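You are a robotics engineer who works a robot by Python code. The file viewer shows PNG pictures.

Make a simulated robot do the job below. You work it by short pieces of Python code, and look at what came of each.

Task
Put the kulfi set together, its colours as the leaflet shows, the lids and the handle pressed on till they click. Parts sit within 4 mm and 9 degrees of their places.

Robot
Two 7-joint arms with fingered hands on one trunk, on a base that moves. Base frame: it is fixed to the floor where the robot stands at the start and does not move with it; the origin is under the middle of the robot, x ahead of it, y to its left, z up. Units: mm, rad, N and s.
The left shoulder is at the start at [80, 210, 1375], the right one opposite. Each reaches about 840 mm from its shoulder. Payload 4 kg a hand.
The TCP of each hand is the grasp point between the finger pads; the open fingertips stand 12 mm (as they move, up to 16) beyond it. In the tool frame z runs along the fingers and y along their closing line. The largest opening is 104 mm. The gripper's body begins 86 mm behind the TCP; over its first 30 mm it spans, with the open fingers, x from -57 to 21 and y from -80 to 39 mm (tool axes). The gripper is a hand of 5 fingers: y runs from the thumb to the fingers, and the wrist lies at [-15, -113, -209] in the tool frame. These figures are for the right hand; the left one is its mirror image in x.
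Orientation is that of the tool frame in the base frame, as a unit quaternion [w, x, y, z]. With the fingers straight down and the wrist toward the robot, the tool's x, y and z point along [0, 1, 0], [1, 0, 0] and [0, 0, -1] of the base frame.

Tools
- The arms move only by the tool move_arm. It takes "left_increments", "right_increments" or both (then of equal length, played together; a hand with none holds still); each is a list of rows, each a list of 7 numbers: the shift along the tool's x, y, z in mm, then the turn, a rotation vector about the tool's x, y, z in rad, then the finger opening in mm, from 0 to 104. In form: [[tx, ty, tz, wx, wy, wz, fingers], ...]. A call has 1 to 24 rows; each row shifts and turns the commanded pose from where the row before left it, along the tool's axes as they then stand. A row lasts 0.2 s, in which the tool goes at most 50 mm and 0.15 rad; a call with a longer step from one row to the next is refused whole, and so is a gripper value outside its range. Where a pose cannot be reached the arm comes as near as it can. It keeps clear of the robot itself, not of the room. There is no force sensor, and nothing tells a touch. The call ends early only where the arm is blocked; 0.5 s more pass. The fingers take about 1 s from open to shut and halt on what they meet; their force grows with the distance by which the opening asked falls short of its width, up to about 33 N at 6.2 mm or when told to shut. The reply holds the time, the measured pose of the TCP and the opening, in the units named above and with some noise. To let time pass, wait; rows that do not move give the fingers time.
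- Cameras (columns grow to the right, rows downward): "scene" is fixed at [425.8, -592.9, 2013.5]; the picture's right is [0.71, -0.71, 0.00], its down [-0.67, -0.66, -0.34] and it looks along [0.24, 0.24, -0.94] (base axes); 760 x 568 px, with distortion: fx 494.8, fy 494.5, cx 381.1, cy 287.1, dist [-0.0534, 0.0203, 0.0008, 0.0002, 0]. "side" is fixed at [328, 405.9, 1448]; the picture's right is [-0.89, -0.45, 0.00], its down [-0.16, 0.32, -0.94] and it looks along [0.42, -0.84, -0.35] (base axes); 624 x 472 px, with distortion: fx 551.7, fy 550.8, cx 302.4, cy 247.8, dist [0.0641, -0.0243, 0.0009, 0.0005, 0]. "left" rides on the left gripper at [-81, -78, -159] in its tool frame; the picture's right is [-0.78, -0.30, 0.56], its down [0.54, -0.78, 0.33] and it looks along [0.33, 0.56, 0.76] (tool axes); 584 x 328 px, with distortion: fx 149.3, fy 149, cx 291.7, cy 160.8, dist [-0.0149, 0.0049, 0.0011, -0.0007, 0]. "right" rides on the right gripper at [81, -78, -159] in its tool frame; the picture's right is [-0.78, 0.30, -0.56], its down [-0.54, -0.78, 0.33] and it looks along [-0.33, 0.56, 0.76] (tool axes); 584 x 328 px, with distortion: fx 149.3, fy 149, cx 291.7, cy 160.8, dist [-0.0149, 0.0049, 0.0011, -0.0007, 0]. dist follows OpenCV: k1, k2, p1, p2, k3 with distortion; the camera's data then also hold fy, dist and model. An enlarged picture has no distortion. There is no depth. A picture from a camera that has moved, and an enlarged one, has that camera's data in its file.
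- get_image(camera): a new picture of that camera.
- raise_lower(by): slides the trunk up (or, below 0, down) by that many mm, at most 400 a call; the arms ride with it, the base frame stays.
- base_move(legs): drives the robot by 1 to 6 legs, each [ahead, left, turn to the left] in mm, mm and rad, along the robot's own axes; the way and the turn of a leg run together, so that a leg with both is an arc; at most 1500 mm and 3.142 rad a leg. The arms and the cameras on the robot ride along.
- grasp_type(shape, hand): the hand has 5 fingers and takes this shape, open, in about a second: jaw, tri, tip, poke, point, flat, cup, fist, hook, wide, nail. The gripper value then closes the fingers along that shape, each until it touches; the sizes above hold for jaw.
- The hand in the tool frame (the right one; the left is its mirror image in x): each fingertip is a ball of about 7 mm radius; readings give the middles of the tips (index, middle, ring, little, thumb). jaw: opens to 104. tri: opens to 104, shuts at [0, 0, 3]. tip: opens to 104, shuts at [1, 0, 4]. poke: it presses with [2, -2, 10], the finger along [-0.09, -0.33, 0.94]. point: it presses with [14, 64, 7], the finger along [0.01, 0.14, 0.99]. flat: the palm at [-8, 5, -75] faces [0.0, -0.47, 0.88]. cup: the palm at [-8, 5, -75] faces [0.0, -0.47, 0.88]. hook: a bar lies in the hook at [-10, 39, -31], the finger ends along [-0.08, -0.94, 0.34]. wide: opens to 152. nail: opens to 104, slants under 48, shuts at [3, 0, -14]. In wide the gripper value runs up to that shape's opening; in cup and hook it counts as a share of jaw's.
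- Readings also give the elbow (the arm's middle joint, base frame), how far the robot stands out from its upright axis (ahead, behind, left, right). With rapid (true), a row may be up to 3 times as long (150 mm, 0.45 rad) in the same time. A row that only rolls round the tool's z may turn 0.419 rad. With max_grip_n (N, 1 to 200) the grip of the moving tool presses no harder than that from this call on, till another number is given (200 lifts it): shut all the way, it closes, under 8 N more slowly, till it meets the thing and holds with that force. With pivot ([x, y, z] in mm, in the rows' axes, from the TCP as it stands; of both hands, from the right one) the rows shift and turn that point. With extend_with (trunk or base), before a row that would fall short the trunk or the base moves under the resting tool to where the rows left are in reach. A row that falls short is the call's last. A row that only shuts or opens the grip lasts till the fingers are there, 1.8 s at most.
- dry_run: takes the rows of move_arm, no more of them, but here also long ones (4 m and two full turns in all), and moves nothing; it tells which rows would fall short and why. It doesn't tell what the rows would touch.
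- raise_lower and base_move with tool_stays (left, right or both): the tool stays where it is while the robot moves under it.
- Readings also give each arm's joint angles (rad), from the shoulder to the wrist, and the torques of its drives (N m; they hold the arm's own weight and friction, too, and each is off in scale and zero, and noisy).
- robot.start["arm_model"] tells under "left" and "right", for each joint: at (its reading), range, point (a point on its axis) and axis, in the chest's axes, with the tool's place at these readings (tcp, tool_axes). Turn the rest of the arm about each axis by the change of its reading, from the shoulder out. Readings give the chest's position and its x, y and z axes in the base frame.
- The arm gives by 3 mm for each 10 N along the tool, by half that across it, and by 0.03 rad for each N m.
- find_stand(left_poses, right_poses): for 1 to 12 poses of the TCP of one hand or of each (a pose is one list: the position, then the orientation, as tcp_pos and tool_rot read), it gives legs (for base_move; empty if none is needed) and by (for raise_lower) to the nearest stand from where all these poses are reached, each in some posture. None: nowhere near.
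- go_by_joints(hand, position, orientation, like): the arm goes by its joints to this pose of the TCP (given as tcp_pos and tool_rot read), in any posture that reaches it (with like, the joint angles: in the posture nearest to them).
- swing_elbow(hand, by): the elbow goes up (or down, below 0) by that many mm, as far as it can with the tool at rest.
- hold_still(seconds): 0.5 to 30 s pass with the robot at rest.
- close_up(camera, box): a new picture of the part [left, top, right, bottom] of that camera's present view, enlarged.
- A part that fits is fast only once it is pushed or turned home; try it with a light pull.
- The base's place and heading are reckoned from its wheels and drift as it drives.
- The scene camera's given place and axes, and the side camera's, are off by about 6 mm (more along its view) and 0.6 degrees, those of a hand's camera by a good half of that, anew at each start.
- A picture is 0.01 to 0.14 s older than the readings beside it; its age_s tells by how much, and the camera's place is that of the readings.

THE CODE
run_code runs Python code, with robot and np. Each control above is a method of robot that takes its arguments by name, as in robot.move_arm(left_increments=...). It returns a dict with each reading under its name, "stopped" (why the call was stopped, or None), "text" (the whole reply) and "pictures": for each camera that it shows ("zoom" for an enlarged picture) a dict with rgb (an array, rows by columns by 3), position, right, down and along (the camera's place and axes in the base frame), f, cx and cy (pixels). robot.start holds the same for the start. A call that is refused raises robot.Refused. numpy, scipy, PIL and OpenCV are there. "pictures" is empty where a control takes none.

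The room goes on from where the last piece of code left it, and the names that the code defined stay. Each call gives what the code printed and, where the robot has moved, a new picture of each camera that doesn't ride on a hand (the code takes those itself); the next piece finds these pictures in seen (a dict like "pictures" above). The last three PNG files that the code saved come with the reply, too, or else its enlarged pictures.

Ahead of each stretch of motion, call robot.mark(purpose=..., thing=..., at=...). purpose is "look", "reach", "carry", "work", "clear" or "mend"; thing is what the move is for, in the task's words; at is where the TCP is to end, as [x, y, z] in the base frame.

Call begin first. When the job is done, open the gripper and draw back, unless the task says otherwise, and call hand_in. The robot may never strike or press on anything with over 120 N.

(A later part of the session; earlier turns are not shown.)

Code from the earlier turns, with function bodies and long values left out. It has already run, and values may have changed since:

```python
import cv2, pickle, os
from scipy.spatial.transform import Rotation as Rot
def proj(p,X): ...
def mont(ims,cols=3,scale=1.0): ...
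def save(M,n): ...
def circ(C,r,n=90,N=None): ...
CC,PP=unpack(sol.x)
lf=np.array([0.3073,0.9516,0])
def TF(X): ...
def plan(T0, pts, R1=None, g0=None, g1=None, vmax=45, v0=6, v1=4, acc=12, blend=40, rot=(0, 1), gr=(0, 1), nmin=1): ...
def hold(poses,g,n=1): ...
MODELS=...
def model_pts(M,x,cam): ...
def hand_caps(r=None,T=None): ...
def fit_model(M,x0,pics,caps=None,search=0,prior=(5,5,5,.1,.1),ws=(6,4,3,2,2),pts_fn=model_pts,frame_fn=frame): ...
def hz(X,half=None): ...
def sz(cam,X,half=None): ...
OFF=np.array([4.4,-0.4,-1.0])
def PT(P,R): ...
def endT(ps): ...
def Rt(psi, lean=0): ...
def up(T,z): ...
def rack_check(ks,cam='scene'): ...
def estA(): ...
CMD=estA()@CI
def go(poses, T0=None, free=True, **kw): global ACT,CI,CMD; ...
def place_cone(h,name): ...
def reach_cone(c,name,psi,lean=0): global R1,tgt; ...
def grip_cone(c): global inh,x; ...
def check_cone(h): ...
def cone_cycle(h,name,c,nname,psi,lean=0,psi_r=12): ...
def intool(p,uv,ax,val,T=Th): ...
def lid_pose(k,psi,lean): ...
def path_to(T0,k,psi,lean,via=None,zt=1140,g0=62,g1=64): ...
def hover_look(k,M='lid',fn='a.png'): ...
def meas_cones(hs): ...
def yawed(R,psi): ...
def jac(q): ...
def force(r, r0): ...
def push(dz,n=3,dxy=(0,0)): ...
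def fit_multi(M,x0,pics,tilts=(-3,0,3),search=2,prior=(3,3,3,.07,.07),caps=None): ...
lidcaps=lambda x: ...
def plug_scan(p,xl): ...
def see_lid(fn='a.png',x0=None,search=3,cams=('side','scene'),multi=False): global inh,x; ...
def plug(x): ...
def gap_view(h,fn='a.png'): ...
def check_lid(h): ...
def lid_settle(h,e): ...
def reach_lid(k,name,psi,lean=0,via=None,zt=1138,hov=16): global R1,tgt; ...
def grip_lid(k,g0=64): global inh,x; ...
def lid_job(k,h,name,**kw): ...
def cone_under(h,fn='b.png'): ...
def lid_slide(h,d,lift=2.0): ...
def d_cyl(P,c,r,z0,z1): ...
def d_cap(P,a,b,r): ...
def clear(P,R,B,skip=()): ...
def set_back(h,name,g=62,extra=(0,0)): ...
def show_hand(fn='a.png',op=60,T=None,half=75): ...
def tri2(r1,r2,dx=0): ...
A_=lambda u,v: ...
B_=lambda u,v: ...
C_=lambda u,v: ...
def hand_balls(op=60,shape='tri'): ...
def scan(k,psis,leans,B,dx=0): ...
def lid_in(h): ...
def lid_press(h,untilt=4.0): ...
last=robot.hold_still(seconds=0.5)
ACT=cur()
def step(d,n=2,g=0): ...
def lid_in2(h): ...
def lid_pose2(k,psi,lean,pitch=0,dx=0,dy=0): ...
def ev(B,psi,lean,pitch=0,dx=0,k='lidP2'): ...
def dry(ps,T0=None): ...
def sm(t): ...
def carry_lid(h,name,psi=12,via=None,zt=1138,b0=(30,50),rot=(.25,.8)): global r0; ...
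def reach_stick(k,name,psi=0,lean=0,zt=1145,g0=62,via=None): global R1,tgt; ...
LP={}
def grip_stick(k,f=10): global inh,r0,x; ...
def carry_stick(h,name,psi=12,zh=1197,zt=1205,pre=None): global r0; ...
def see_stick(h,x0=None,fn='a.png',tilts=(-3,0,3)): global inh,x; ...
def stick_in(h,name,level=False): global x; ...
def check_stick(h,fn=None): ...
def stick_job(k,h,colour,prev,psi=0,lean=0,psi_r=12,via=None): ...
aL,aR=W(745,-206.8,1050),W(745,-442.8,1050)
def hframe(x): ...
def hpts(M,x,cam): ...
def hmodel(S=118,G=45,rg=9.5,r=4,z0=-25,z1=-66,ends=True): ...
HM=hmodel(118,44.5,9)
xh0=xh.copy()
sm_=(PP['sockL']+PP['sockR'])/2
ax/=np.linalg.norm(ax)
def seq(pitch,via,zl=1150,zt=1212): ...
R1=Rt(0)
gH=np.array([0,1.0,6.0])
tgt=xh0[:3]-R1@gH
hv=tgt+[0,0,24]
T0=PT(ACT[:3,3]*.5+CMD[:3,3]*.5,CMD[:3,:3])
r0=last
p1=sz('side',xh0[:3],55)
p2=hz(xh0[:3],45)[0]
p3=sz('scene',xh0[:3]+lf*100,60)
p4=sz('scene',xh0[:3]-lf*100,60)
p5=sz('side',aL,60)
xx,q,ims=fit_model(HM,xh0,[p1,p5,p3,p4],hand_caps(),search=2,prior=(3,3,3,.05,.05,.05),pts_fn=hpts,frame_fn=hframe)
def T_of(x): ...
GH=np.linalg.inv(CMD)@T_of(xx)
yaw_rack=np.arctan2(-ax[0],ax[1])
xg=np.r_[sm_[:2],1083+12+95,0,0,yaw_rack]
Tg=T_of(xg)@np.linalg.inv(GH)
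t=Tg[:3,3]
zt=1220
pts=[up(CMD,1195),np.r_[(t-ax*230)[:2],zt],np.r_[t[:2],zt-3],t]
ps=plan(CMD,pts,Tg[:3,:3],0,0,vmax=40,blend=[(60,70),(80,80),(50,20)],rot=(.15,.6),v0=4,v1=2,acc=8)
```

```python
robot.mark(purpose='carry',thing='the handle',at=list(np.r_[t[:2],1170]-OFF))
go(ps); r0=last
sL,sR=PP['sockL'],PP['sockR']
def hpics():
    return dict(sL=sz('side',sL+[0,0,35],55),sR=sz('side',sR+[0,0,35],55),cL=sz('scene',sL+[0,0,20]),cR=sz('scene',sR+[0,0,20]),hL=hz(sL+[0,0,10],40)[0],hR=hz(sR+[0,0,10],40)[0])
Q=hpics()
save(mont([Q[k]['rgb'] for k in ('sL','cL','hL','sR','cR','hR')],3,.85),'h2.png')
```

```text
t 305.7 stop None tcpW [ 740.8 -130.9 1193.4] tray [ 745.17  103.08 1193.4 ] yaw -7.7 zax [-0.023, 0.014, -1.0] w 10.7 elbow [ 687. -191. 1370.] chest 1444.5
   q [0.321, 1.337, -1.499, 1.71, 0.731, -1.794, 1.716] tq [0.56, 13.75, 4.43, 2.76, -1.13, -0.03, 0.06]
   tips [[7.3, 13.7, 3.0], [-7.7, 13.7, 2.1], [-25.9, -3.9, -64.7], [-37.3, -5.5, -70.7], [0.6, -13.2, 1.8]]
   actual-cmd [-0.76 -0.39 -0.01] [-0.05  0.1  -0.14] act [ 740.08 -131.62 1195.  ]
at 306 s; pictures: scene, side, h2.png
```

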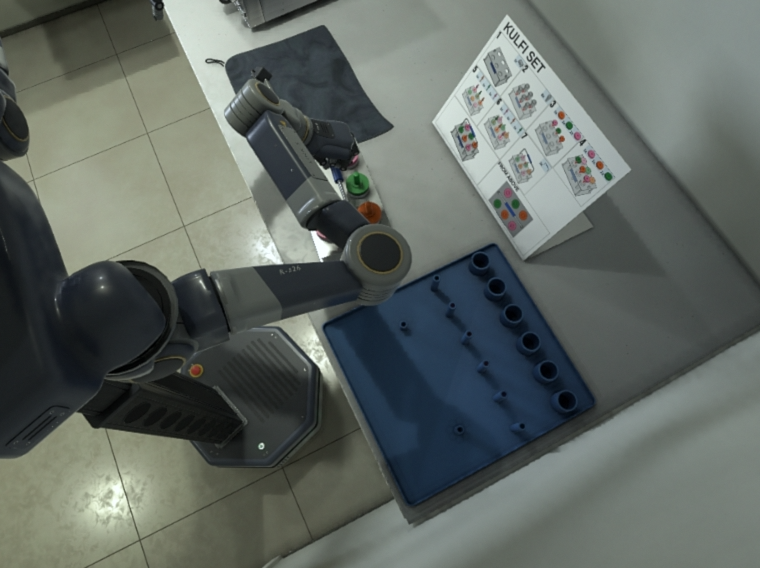

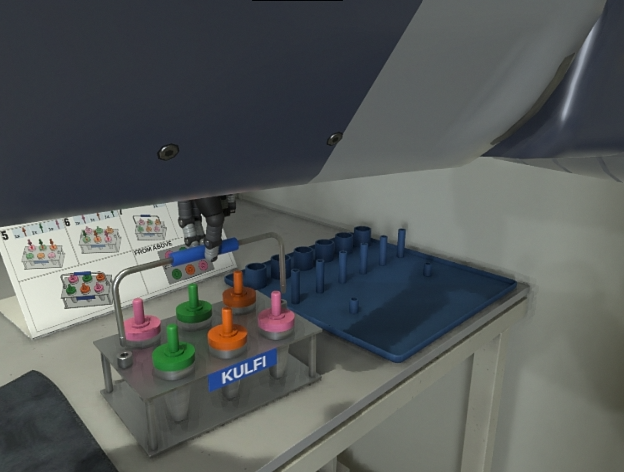

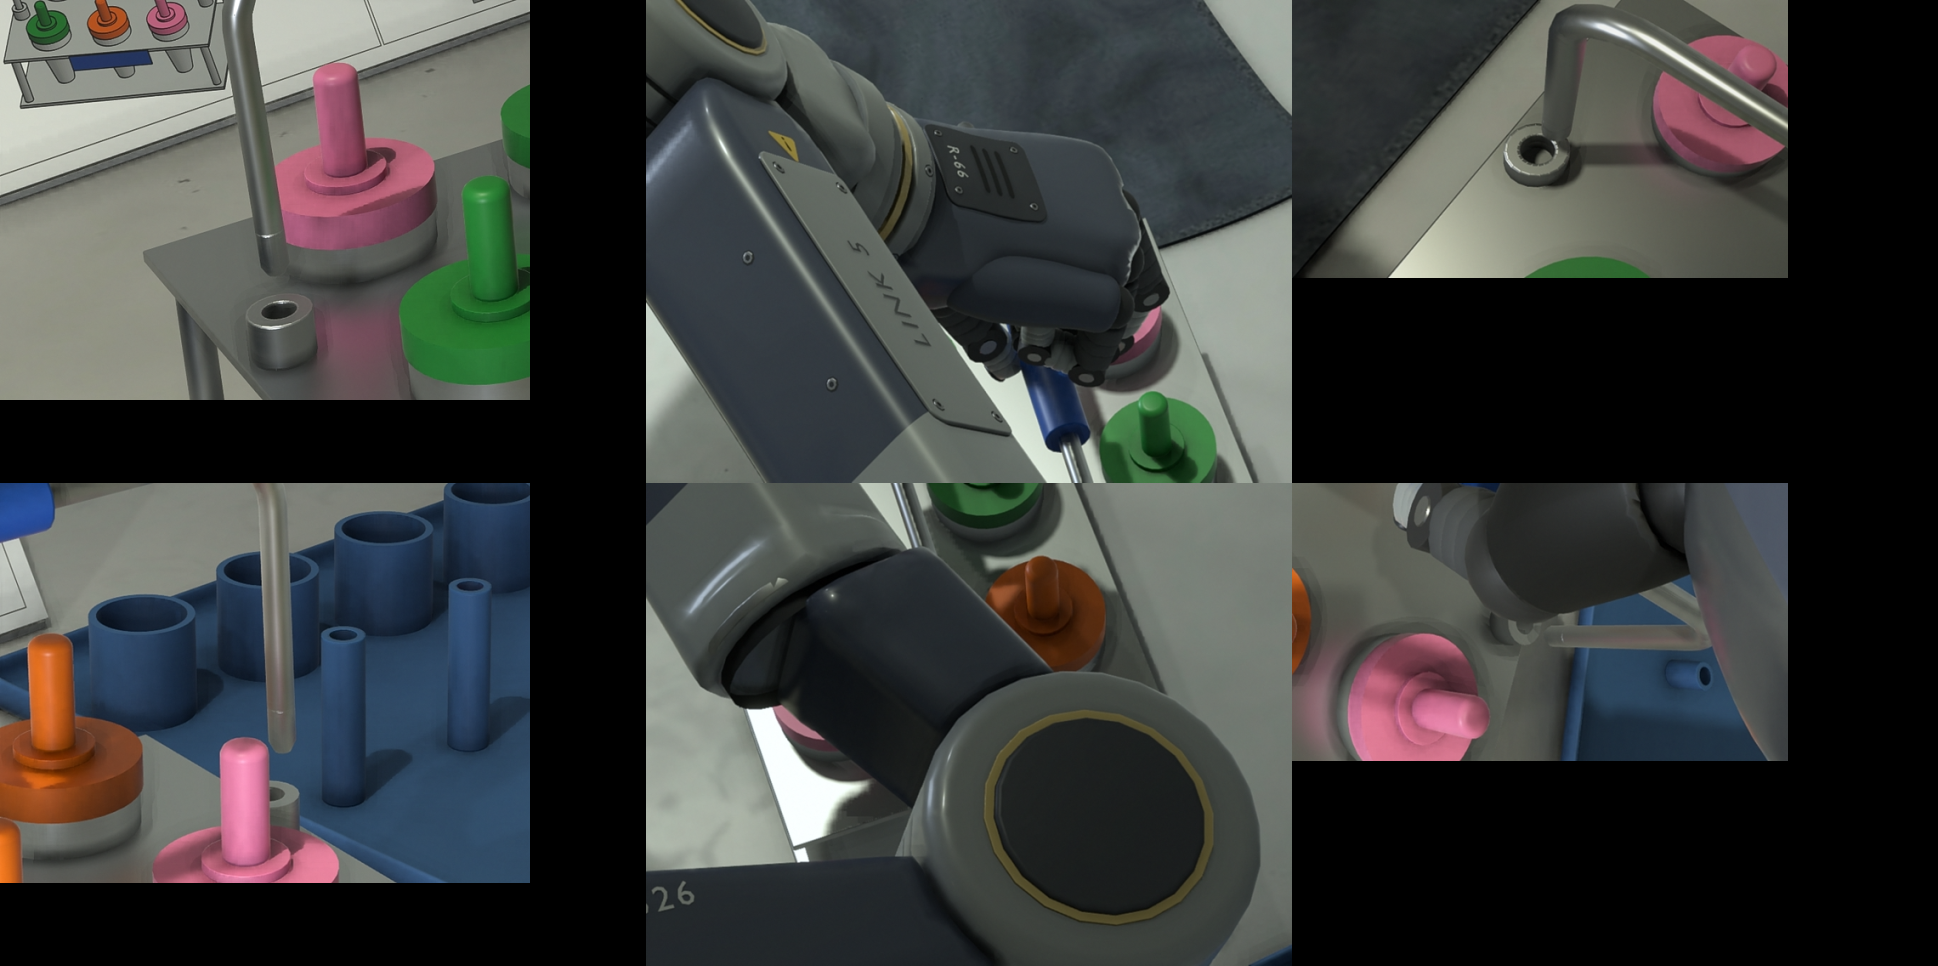

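```python
print(MODELS['lid'],MODELS['stick_on'])
def big(p,X,h,s):
    u,v=np.round(proj(p,np.array(X)[None])[0]).astype(int); H_,W_=p['rgb'].shape[:2]; u=np.clip(u,h,W_-h); v=np.clip(v,h,H_-h)
    im=cv2.resize(p['rgb'][v-h:v+h,u-h:u+h],None,fx=s,fy=s,interpolation=cv2.INTER_CUBIC); return (255*(im/255.)**.75).astype(np.uint8),(u-h,v-h)
save(mont([big(Q['sL'],sL+[0,0,12],80,4)[0],big(Q['hL'],sL+[0,0,12],80,4)[0],big(Q['sR'],sR+[0,0,12],80,4)[0],big(Q['hR'],sR+[0,0,12],80,4)[0]],2),'h3.png')
```

```text
{'rings': [(25.2, 0), (4.15, 0), (25.2, -11)], 'segs': [(25.2, -1, 25.2, -10)], 'solid': [(25.2, -11, 0)]} {'rings': [(12, 0)], 'segs': [(6, 3, 6, 28)], 'solid': [(12, -3, 0), (6, 0, 31)]}
at 306 s; pictures: h3.png
```

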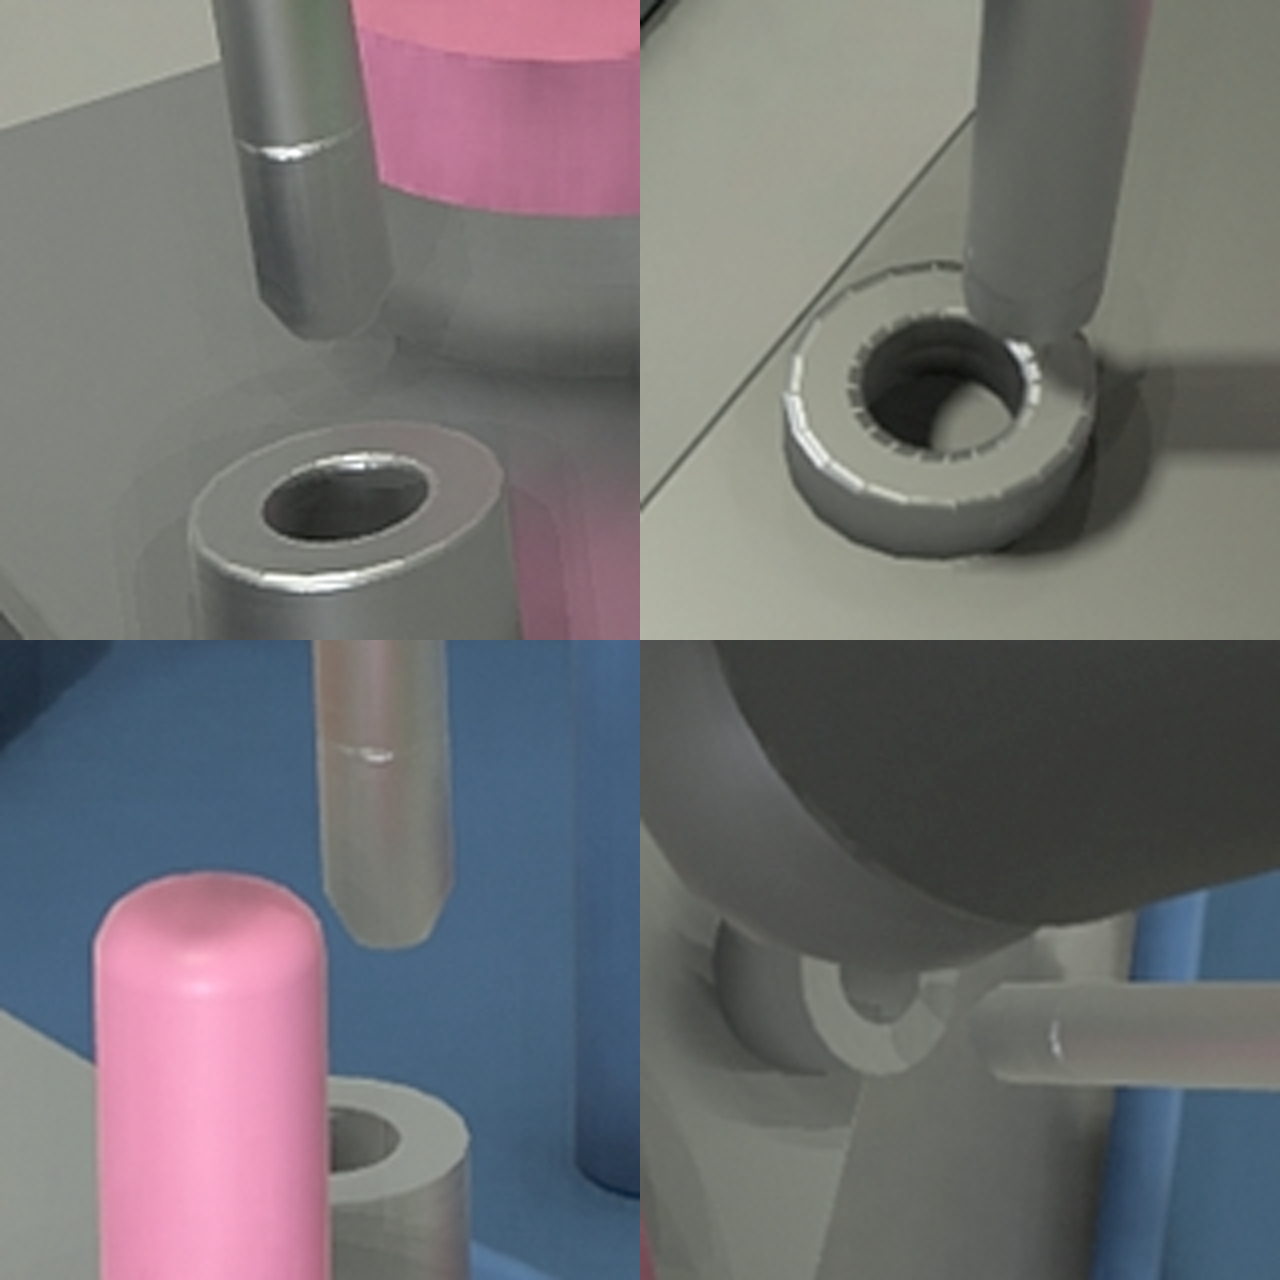

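```python
SOCK={'rings':[(8.9,0),(4.7,0)],'segs':[(9,-1,9,-11)],'solid':[(9,-14,0)]}
stick_caps=[(LP[h]+[0,0,3],LP[h]+[0,0,29],6.8) for h in LP]
def anchor(p,S,caps,search=3):
    x_,q,ims=fit_model(SOCK,np.r_[S,0,0],[p],caps,search=search,prior=(3,3,3,1e-3,1e-3),ws=(5,4,3,2,2))
    d=x_[:3]-S; v=S-p['position']; v/=np.linalg.norm(v); d-=v*(d@v)
    p2=dict(p); p2['position']=p['position']-d; return p2,d,q[0]
def hmodel2(Lg=95,tips=True,z1=None):
    M=hmodel(118,44.5,9,4,-25,-(Lg-4.5) if z1 is None else z1)
    if tips:
        for s in (1,-1): M+=[('circ',(0,s*118,-Lg),(0,0,-1),2.2)]
    return M
def see_handle(x0=None,Lg=95,z1=None,tips=True,fn='h4.png',Q_=None,search=3):
    global xH,Q,QA,tipsH
    Q=hpics() if Q_ is None else Q_
    if x0 is None:
        Th=CMD@GH; w=Rot.from_matrix(Th[:3,:3]@Rot.from_rotvec([0,0,-yaw_rack]).as_matrix()).as_rotvec(); x0=np.r_[Th[:3,3],w[:2],yaw_rack+w[2]]
    caps=hand_caps(T=CMD)+stick_caps; Th=T_of(x0); legs=[((Th@np.r_[0,s*118,-20,1])[:3],(Th@np.r_[0,s*118,-Lg+2,1])[:3],5.5) for s in (1,-1)]
    QA={}
    for k,S in (('sL',sL),('sR',sR),('hL',sL),('hR',sR)):
        QA[k],d,q=anchor(Q[k],S,caps+legs); print(k,'anchor',d,q)
    pics=[QA[k] for k in ('sL','hL','sR','hR')]
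    xH,q,ims=fit_model(hmodel2(Lg,tips,z1),x0,pics,caps,search=search,prior=(4,4,4,.05,.05,.05),ws=(8,6,4,3,2,2),pts_fn=hpts,frame_fn=hframe)
    Th=T_of(xH); tipsH=[(Th@np.r_[0,s*118,-Lg,1])[:3] for s in (1,-1)]
    print('handle',xH[:3],'tilt/yaw',np.degrees(xH[3:]-[0,0,yaw_rack]),q); print('tipL-sock',tipsH[0]-sL,'tipR-sock',tipsH[1]-sR)
    if fn:
        out=[]
        for p,S in zip(pics,(sL,sL,sR,sR)):
            im,o=big(p,S+[0,0,16],100,3); P,D=hpts(hmodel2(Lg,tips,z1),xH,p['position']); P=P@Th[:3,:3].T+Th[:3,3]
            for Pw,c in ((P,(255,255,0)),(np.vstack([circ(S,8.9,36),circ(S,4.7,24)]),(0,255,255))):
                for u in (proj(p,Pw)-o+.5)*3-.5: cv2.circle(im,(int(u[0]*16),int(u[1]*16)),20,c,-1,cv2.LINE_AA,4)
            out.append(im)
        save(mont(out,2),fn)
    return q
for Lg in (93,94,96,95): print(Lg); see_handle(Lg=Lg,Q_=Q)
```

```text
93
sL anchor [ 0.01 -0.04  0.07] 0.8
sR anchor [0.08 0.03 0.02] 1.0
hL anchor [-1.    0.24 -0.3 ] 0.63
Traceback (most recent call last):
  File "code106", line 34, in <module>
    for Lg in (93,94,96,95): print(Lg); see_handle(Lg=Lg,Q_=Q)
                                        ~~~~~~~~~~^^^^^^^^^^^^
  File "code106", line 20, in see_handle
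    QA[k],d,q=anchor(Q[k],S,caps+legs); print(k,'anchor',d,q)
              ~~~~~~^^^^^^^^^^^^^^^^^^
  File "code106", line 6, in anchor
    p2=dict(p); p2['position']=p['position']-d; return p2,d,q[0]
                                                            ~^^^
IndexError: list index out of range
at 306 s; pictures: none, as the robot has not moved
```

```python
def sock_half(M,x,cam):
    P,D=model_pts(M,x,cam); k=(P@np.r_[ax[1],-ax[0],0])<-1.0; return P[k],D[k]
def anchor(p,S,caps,search=3,half=False):
    x_,q,ims=fit_model(SOCK,np.r_[S,0,0],[p],caps,search=search,prior=(3,3,3,1e-3,1e-3),ws=(5,4,3,2,2),pts_fn=sock_half if half else model_pts)
    d=x_[:3]-S; v=S-p['position']; v/=np.linalg.norm(v); d-=v*(d@v)
    p2=dict(p); p2['position']=p['position']-d; return p2,d,q[0]
def see_handle(x0=None,Lg=95,z1=None,tips=True,fn='h4.png',Q_=None,search=3,verbose=True):
    global xH,Q,QA,tipsH
    Q=hpics() if Q_ is None else Q_
    if x0 is None:
        Th=CMD@GH; w=Rot.from_matrix(Th[:3,:3]@Rot.from_rotvec([0,0,-yaw_rack]).as_matrix()).as_rotvec(); x0=np.r_[Th[:3,3],w[:2],yaw_rack+w[2]]
    caps=stick_caps; Th=T_of(x0); legs=[((Th@np.r_[0,s*118,-20,1])[:3],(Th@np.r_[0,s*118,-Lg+2,1])[:3],5.5) for s in (1,-1)]
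    QA={}
    for k,S in (('sL',sL),('sR',sR),('hL',sL),('hR',sR)):
        QA[k],d,q=anchor(Q[k],S,caps+legs,half=k=='hR')
        if verbose: print(k,'anchor',d,q)
    pics=[QA[k] for k in ('sL','hL','sR','hR')]
    xH,q,ims=fit_model(hmodel2(Lg,tips,z1),x0,pics,caps,search=search,prior=(4,4,4,.05,.05,.05),ws=(8,6,4,3,2,2),pts_fn=hpts,frame_fn=hframe)
    Th=T_of(xH); tipsH=[(Th@np.r_[0,s*118,-Lg,1])[:3] for s in (1,-1)]
    print('handle',xH[:3],'tilt/yaw',np.degrees(xH[3:]-[0,0,yaw_rack]),q); print('tipL-sock',tipsH[0]-sL,'tipR-sock',tipsH[1]-sR)
    if fn:
        out=[]
        for p,S in zip(pics,(sL,sL,sR,sR)):
            im,o=big(p,S+[0,0,16],100,3); P,D=hpts(hmodel2(Lg,tips,z1),xH,p['position']); P=P@Th[:3,:3].T+Th[:3,3]
            for Pw,c in ((P,(255,255,0)),(np.vstack([circ(S,8.9,36),circ(S,4.7,24)]),(0,255,255))):
                for u in (proj(p,Pw)-o+.5)*3-.5: cv2.circle(im,(int(u[0]*16),int(u[1]*16)),20,c,-1,cv2.LINE_AA,4)
            out.append(im)
        save(mont(out,2),fn)
    return q
for Lg in (93,94,96,95): print(Lg); see_handle(Lg=Lg,Q_=Q,verbose=Lg==95)
```

```text
93
handle [ 745.19 -132.78 1187.51] tilt/yaw [-1.    1.02 -0.29] [0.66, 0.77, 0.59, 0.29]
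tipL-sock [ 3.64 -3.91  8.95] tipR-sock [ 2.7  -3.11 14.44]
94
handle [ 745.29 -132.71 1187.38] tilt/yaw [-1.07  1.11 -0.31] [0.47, 0.77, 0.48, 0.32]
tipL-sock [ 3.59 -3.99  7.6 ] tipR-sock [ 2.6  -3.15 13.53]
96
handle [ 745.26 -132.74 1187.35] tilt/yaw [-1.06  1.07 -0.31] [0.52, 0.76, 0.51, 0.3]
tipL-sock [ 3.6  -4.05  5.62] tipR-sock [ 2.6  -3.21 11.46]
95
sL anchor [ 0.01 -0.04  0.07] 0.8
sR anchor [0.08 0.03 0.02] 1.0
hL anchor [-0.95  0.27 -0.28] 0.66
hR anchor [-0.58  0.09 -0.04] 0.75
handle [ 745.19 -132.73 1187.49] tilt/yaw [-1.05  0.98 -0.31] [0.5, 0.78, 0.53, 0.29]
tipL-sock [ 3.69 -4.01  6.85] tipR-sock [ 2.7  -3.18 12.5 ]
at 306 s; pictures: h4.png
```

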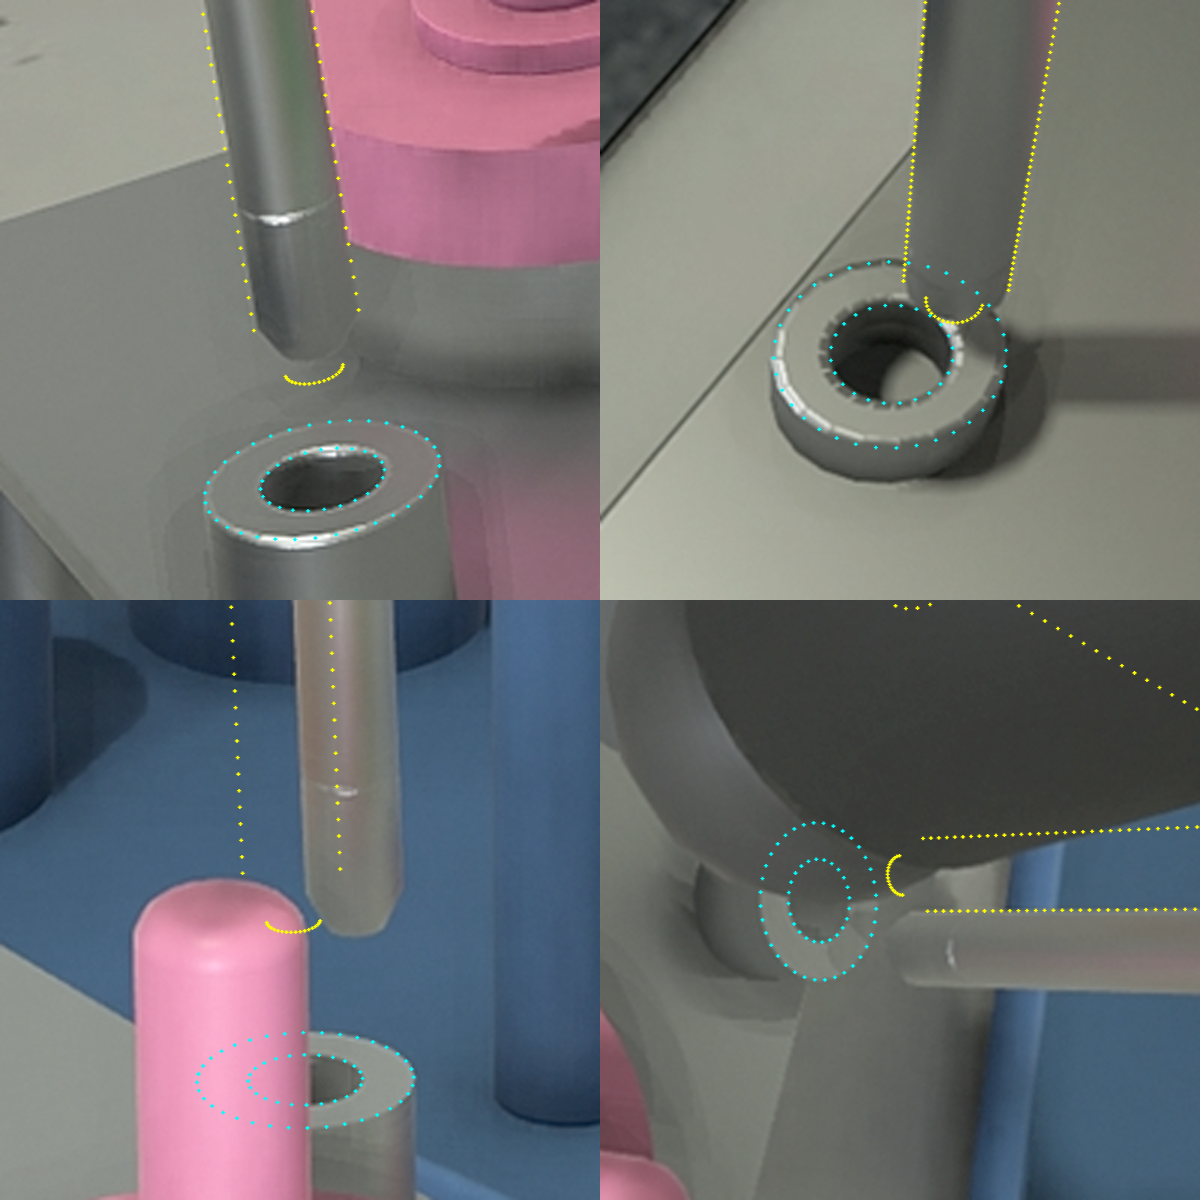

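```python
def hpics():
    c=CMD[:3,3]-[0,0,15]
    return dict(sL=sz('side',sL+[0,0,35],55),sR=sz('side',sR+[0,0,35],55),hL=hz(sL+[0,0,10],40)[0],hR=hz(sR+[0,0,10],40)[0],sM=sz('side',c,95))
def see_handle(x0=None,Lg=94,z1=None,tips=True,fn='h4.png',Q_=None,search=2,verbose=True):
    global xH,Q,QA,tipsH
    Q=hpics() if Q_ is None else Q_
    if x0 is None:
        Th=CMD@GH; w=Rot.from_matrix(Th[:3,:3]@Rot.from_rotvec([0,0,-yaw_rack]).as_matrix()).as_rotvec(); x0=np.r_[Th[:3,3],w[:2],yaw_rack+w[2]]
    Th=T_of(x0); legs=[((Th@np.r_[0,s*118,-20,1])[:3],(Th@np.r_[0,s*118,-Lg+2,1])[:3],5.0) for s in (1,-1)]
    QA={'sM':Q['sM']}
    for k,S in (('sL',sL),('sR',sR),('hL',sL),('hR',sR)):
        QA[k],d,q=anchor(Q[k],S,stick_caps+legs,half=k=='hR')
        if verbose: print(k,'anchor',d,q)
    pics=[QA[k] for k in ('sL','hL','sR','hR','sM')]
    Tc=CMD; w=lambda v:(Tc@np.r_[v,1])[:3]
    caps=stick_caps+[(w([0,-13,5]),w([0,-28,-20]),10),(w([0,-28,-20]),w([0,-30,-70]),13),(w([8,14,6]),w([9,30,-20]),8),(w([-8,14,6]),w([-9,30,-20]),8)]
    xH,q,ims=fit_model(hmodel2(Lg,tips,z1),x0,pics,caps,search=search,prior=(4,4,4,.05,.05,.05),ws=(8,6,4,3,2,2),pts_fn=hpts,frame_fn=hframe)
    Th=T_of(xH); tipsH=[(Th@np.r_[0,s*118,-Lg,1])[:3] for s in (1,-1)]
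    print('handle',xH[:3],'tilt/yaw',np.degrees(xH[3:]-[0,0,yaw_rack]),q); print('tipL-sock',tipsH[0]-sL,'tipR-sock',tipsH[1]-sR)
    if fn:
        out=[]
        for p,S in zip(pics,(sL,sL,sR,sR)):
            im,o=big(p,S+[0,0,16],100,3); P,D=hpts(hmodel2(Lg,tips,z1),xH,p['position']); P=P@Th[:3,:3].T+Th[:3,3]
            for Pw,c in ((P,(255,255,0)),(np.vstack([circ(S,8.9,36),circ(S,4.7,24)]),(0,255,255))):
                for u in (proj(p,Pw)-o+.5)*3-.5: cv2.circle(im,(int(u[0]*16),int(u[1]*16)),20,c,-1,cv2.LINE_AA,4)
            out.append(im)
        save(mont(out[:2]+[ims[4]]+out[2:],3),fn)
    return q
x0=xH.copy(); x0[:3]+=[-3,1.4,0]; x0[5]-=np.radians(1.6); x0[3:5]=[-.008,.003]
Q=hpics()
for Lg in (92,93,95,94): print(Lg); see_handle(x0,Lg=Lg,Q_=Q,verbose=Lg==94)
```

```text
92
handle [ 741.57 -130.78 1190.11] tilt/yaw [-1.04  1.27 -2.43] [0.61, 0.87, 0.79, 0.88, 0.81]
tipL-sock [ 3.57 -3.91 12.2 ] tipR-sock [-5.24  0.8  18.39]
93
handle [ 741.58 -130.78 1190.1 ] tilt/yaw [-1.03  1.29 -2.43] [0.58, 0.87, 0.77, 0.85, 0.82]
tipL-sock [ 3.52 -3.91 11.19] tipR-sock [-5.27  0.78 17.4 ]
95
handle [ 741.58 -130.79 1190.09] tilt/yaw [-1.04  1.29 -2.42] [0.75, 0.88, 0.9, 0.81, 0.86]
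tipL-sock [ 3.46 -3.97  9.16] tipR-sock [-5.3   0.72 15.4 ]
94
sL anchor [ 0.01 -0.05  0.07] 0.77
sR anchor [0.08 0.04 0.02] 1.0
hL anchor [-0.99  0.25 -0.29] 0.64
hR anchor [-0.57  0.1  -0.04] 0.74
handle [ 741.56 -130.81 1190.08] tilt/yaw [-1.    1.26 -2.43] [0.56, 0.86, 0.78, 0.86, 0.82]
tipL-sock [ 3.52 -3.91 10.25] tipR-sock [-5.27  0.79 16.29]
at 306 s; pictures: h4.png
```

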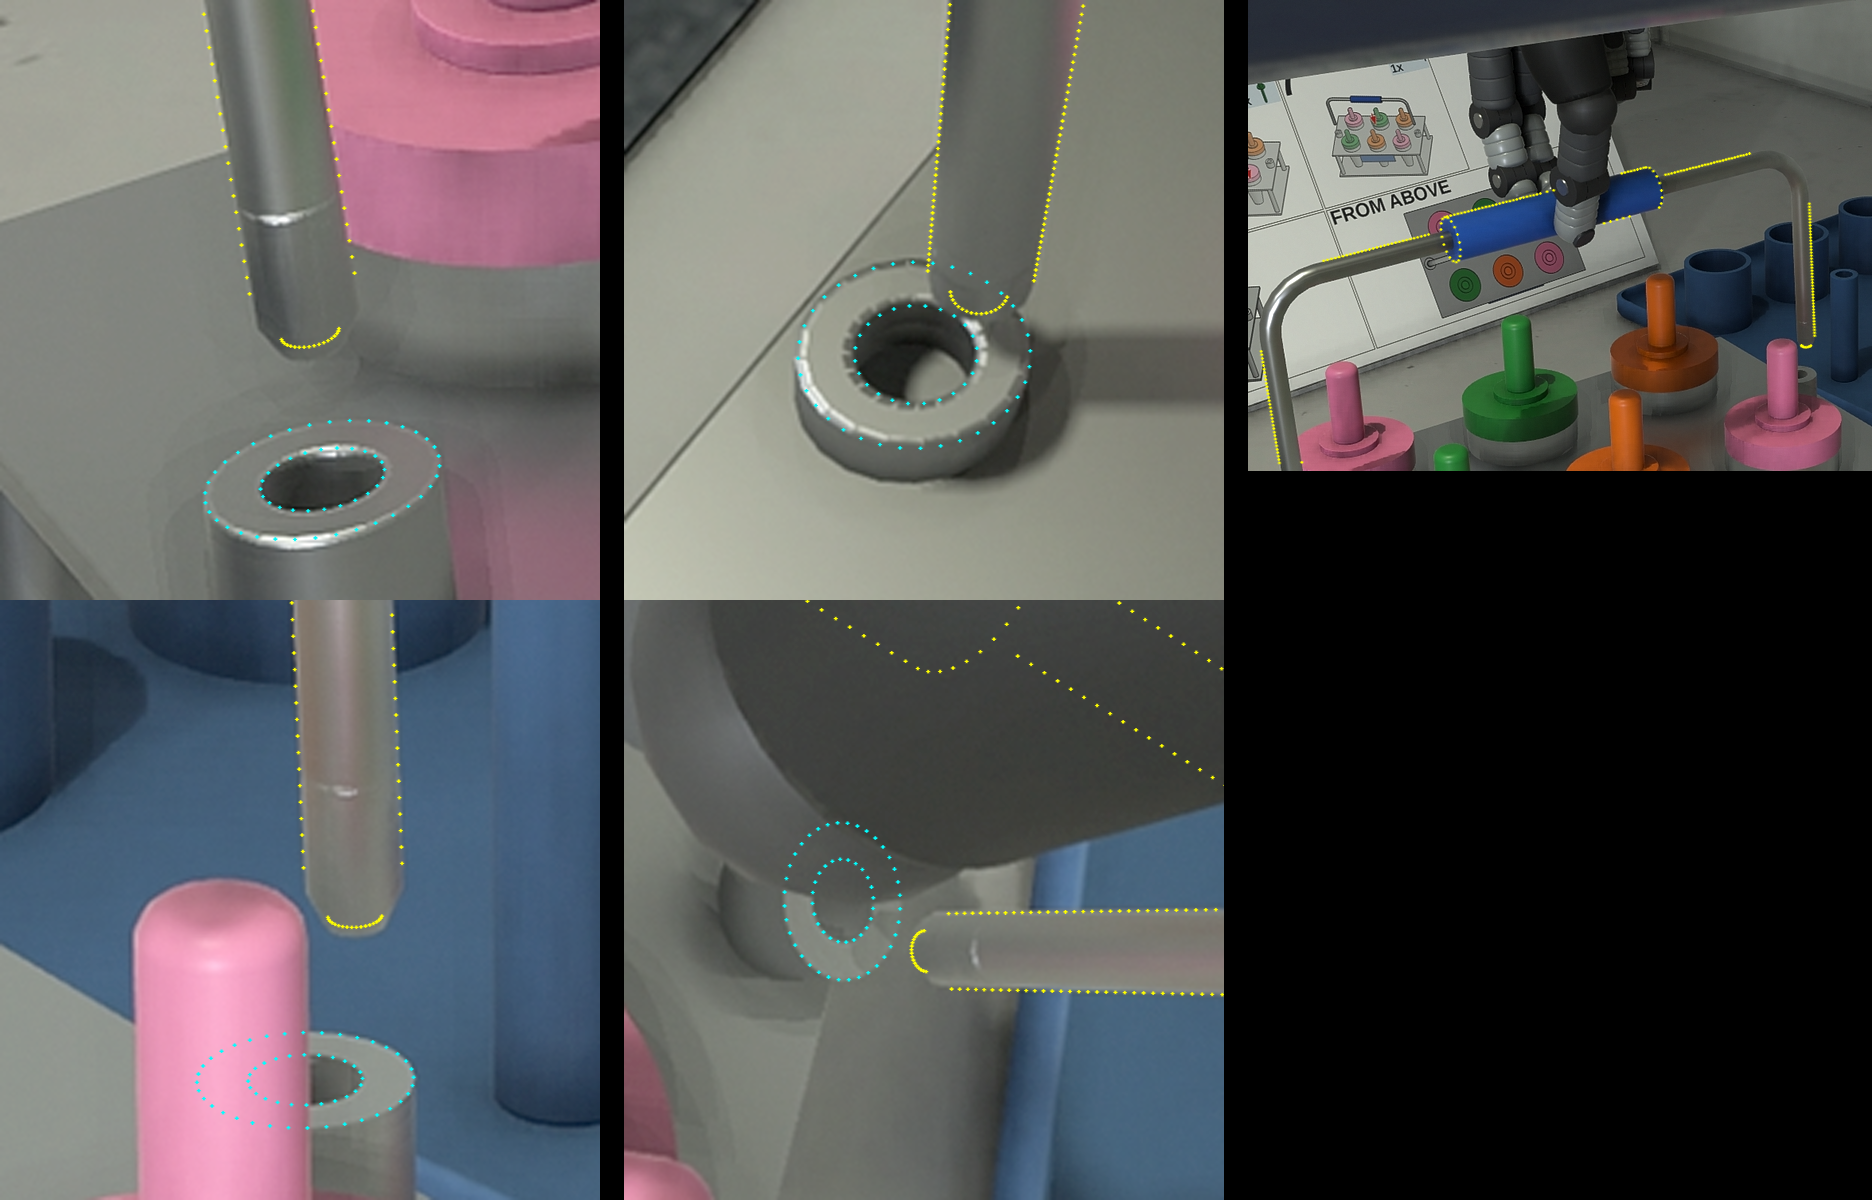

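```python
see_handle(xH,Lg=95,Q_=Q,verbose=False,fn=None)
GH=np.linalg.inv(CMD)@T_of(xH)
def handle_to(h): return T_of(np.r_[sm_[:2],sm_[2]+95+h,0,0,yaw_rack])@np.linalg.inv(GH)
Tg=handle_to(4.5)
ps=plan(CMD,[Tg[:3,3]],Tg[:3,:3],0,0,vmax=3,v0=2,v1=1.5,acc=1.5); print(len(ps))
assert dry(ps+[(Tg[:3,3]-[0,0,35],Tg[:3,:3],0)])
go(ps); r0=last
see_handle(Lg=95)
```

```text
handle [ 741.62 -130.79 1190.09] tilt/yaw [-1.02  1.32 -2.43] [0.67, 0.85, 0.93, 0.82, 0.86]
tipL-sock [ 3.48 -3.95  9.17] tipR-sock [-5.33  0.76 15.4 ]
3
4 every row is in reach
t 306.6 stop None tcpW [ 739.  -129.1 1186.6] tray [ 742.9   104.24 1186.6 ] yaw -5.2 zax [-0.003, 0.034, -0.999] w 10.6 elbow [ 686. -205. 1365.] chest 1444.5
   q [0.354, 1.316, -1.522, 1.747, 0.695, -1.744, 1.705] tq [0.02, 13.38, 4.67, 2.53, -1.12, -0.14, 0.1]
   tips [[5.8, 13.5, 4.0], [-8.4, 13.5, 3.2], [-25.9, -3.9, -64.7], [-37.3, -5.5, -70.7], [-1.3, -13.3, 2.8]]
   actual-cmd [ 0.67  0.22 -0.11] [ 0.05  0.3  -0.34] act [ 739.98 -131.3  1187.11]
sL anchor [ 0.01 -0.05  0.07] 0.78
sR anchor [0.07 0.04 0.01] 1.0
hL anchor [-0.23  0.49 -0.07] 0.67
hR anchor [ 0.15  0.59 -0.46] 0.88
handle [ 741.4  -132.46 1182.41] tilt/yaw [-0.06  0.36  0.26] [0.76, 0.35, 0.81, 0.42, 0.88]
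tipL-sock [-0.09 -1.57  4.15] tipR-sock [ 0.98 -1.77  4.98]
at 307 s; pictures: scene, side, h4.png
```

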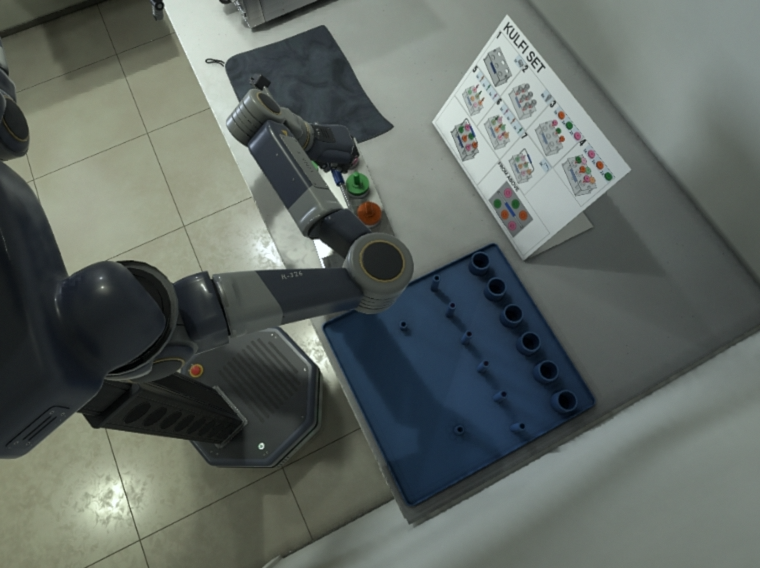

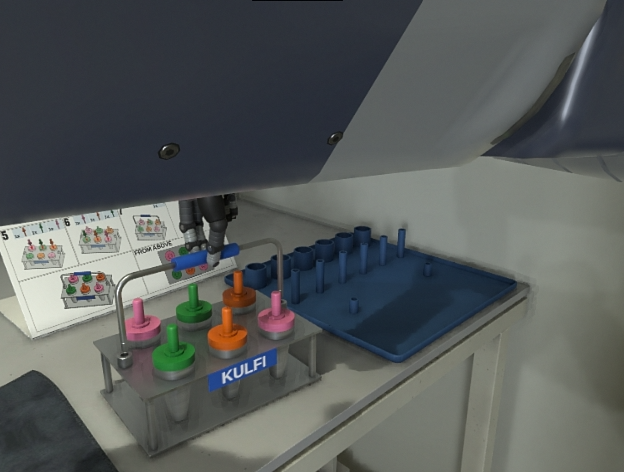

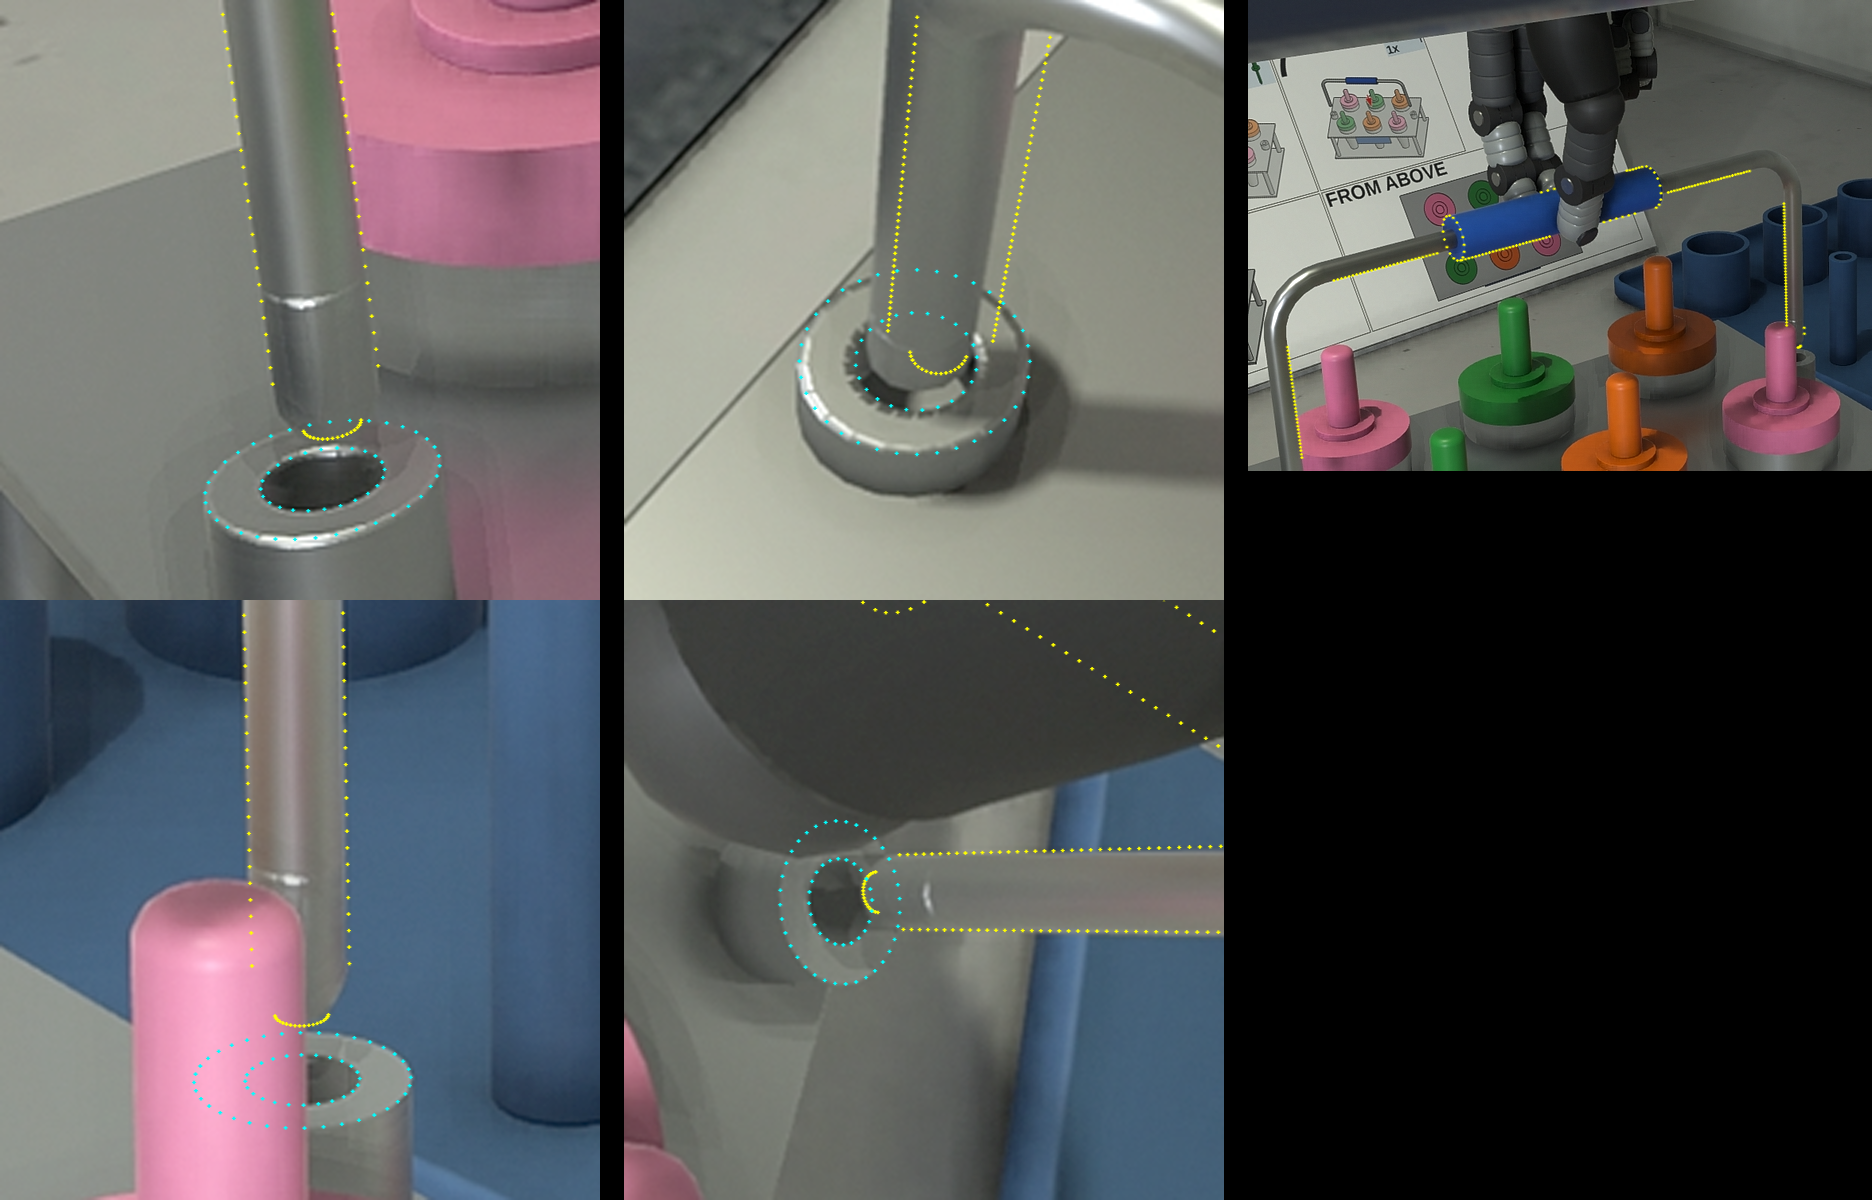

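```python
def best_handle(Q_=None,**kw):
    global xH
    Q_=hpics() if Q_ is None else Q_
    import io,contextlib
    Th=CMD@GH; w=Rot.from_matrix(Th[:3,:3]@Rot.from_rotvec([0,0,-yaw_rack]).as_matrix()).as_rotvec(); xb=np.r_[Th[:3,3],w[:2],yaw_rack+w[2]]
    res=[]
    for d in ([0,0,0,0,0,0],[-1.5,0,0,0,0,0],[1.5,0,0,0,0,0],[0,1.5,0,0,0,0],[0,-1.5,0,0,0,0],[0,0,0,0,0,.012],[0,0,0,0,0,-.012],[0,0,1.5,0,0,0]):
        with contextlib.redirect_stdout(io.StringIO()): q=see_handle(xb+d,Lg=95,Q_=Q_,fn=None,search=0,**{k:v for k,v in kw.items() if k!='fn'})
        res.append((sum(q),xH.copy())); print(round(sum(q),2),np.round(tipsH[0]-sL,1),np.round(tipsH[1]-sR,1))
    return see_handle(max(res,key=lambda r:r[0])[1],Lg=95,Q_=Q_,search=0,verbose=False,**kw)
best_handle(Q)
```

```text
4.33 [-1.5 -0.2  4.9] [ 0.9 -1.1  5.5]
4.23 [-1.5 -0.2  4.9] [ 0.9 -1.1  5.5]
4.14 [-1.5 -0.2  4.9] [ 0.9 -1.1  5.5]
4.26 [-1.5 -0.2  4.9] [ 0.9 -1.1  5.5]
4.14 [-1.5 -0.2  4.9] [ 0.9 -1.1  5.5]
4.22 [-1.5 -0.2  4.9] [ 0.9 -1.1  5.5]
4.1 [-1.5 -0.2  4.9] [ 0.9 -1.1  5.5]
4.16 [-1.5 -0.2  4.9] [ 0.9 -1.1  5.5]
handle [ 740.08 -131.28 1183.07] tilt/yaw [-0.16  0.01  0.63] [0.66, 0.83, 0.84, 0.9, 0.9]
tipL-sock [-1.52 -0.24  4.91] tipR-sock [ 0.93 -1.08  5.53]
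at 307 s; pictures: h4.png
```

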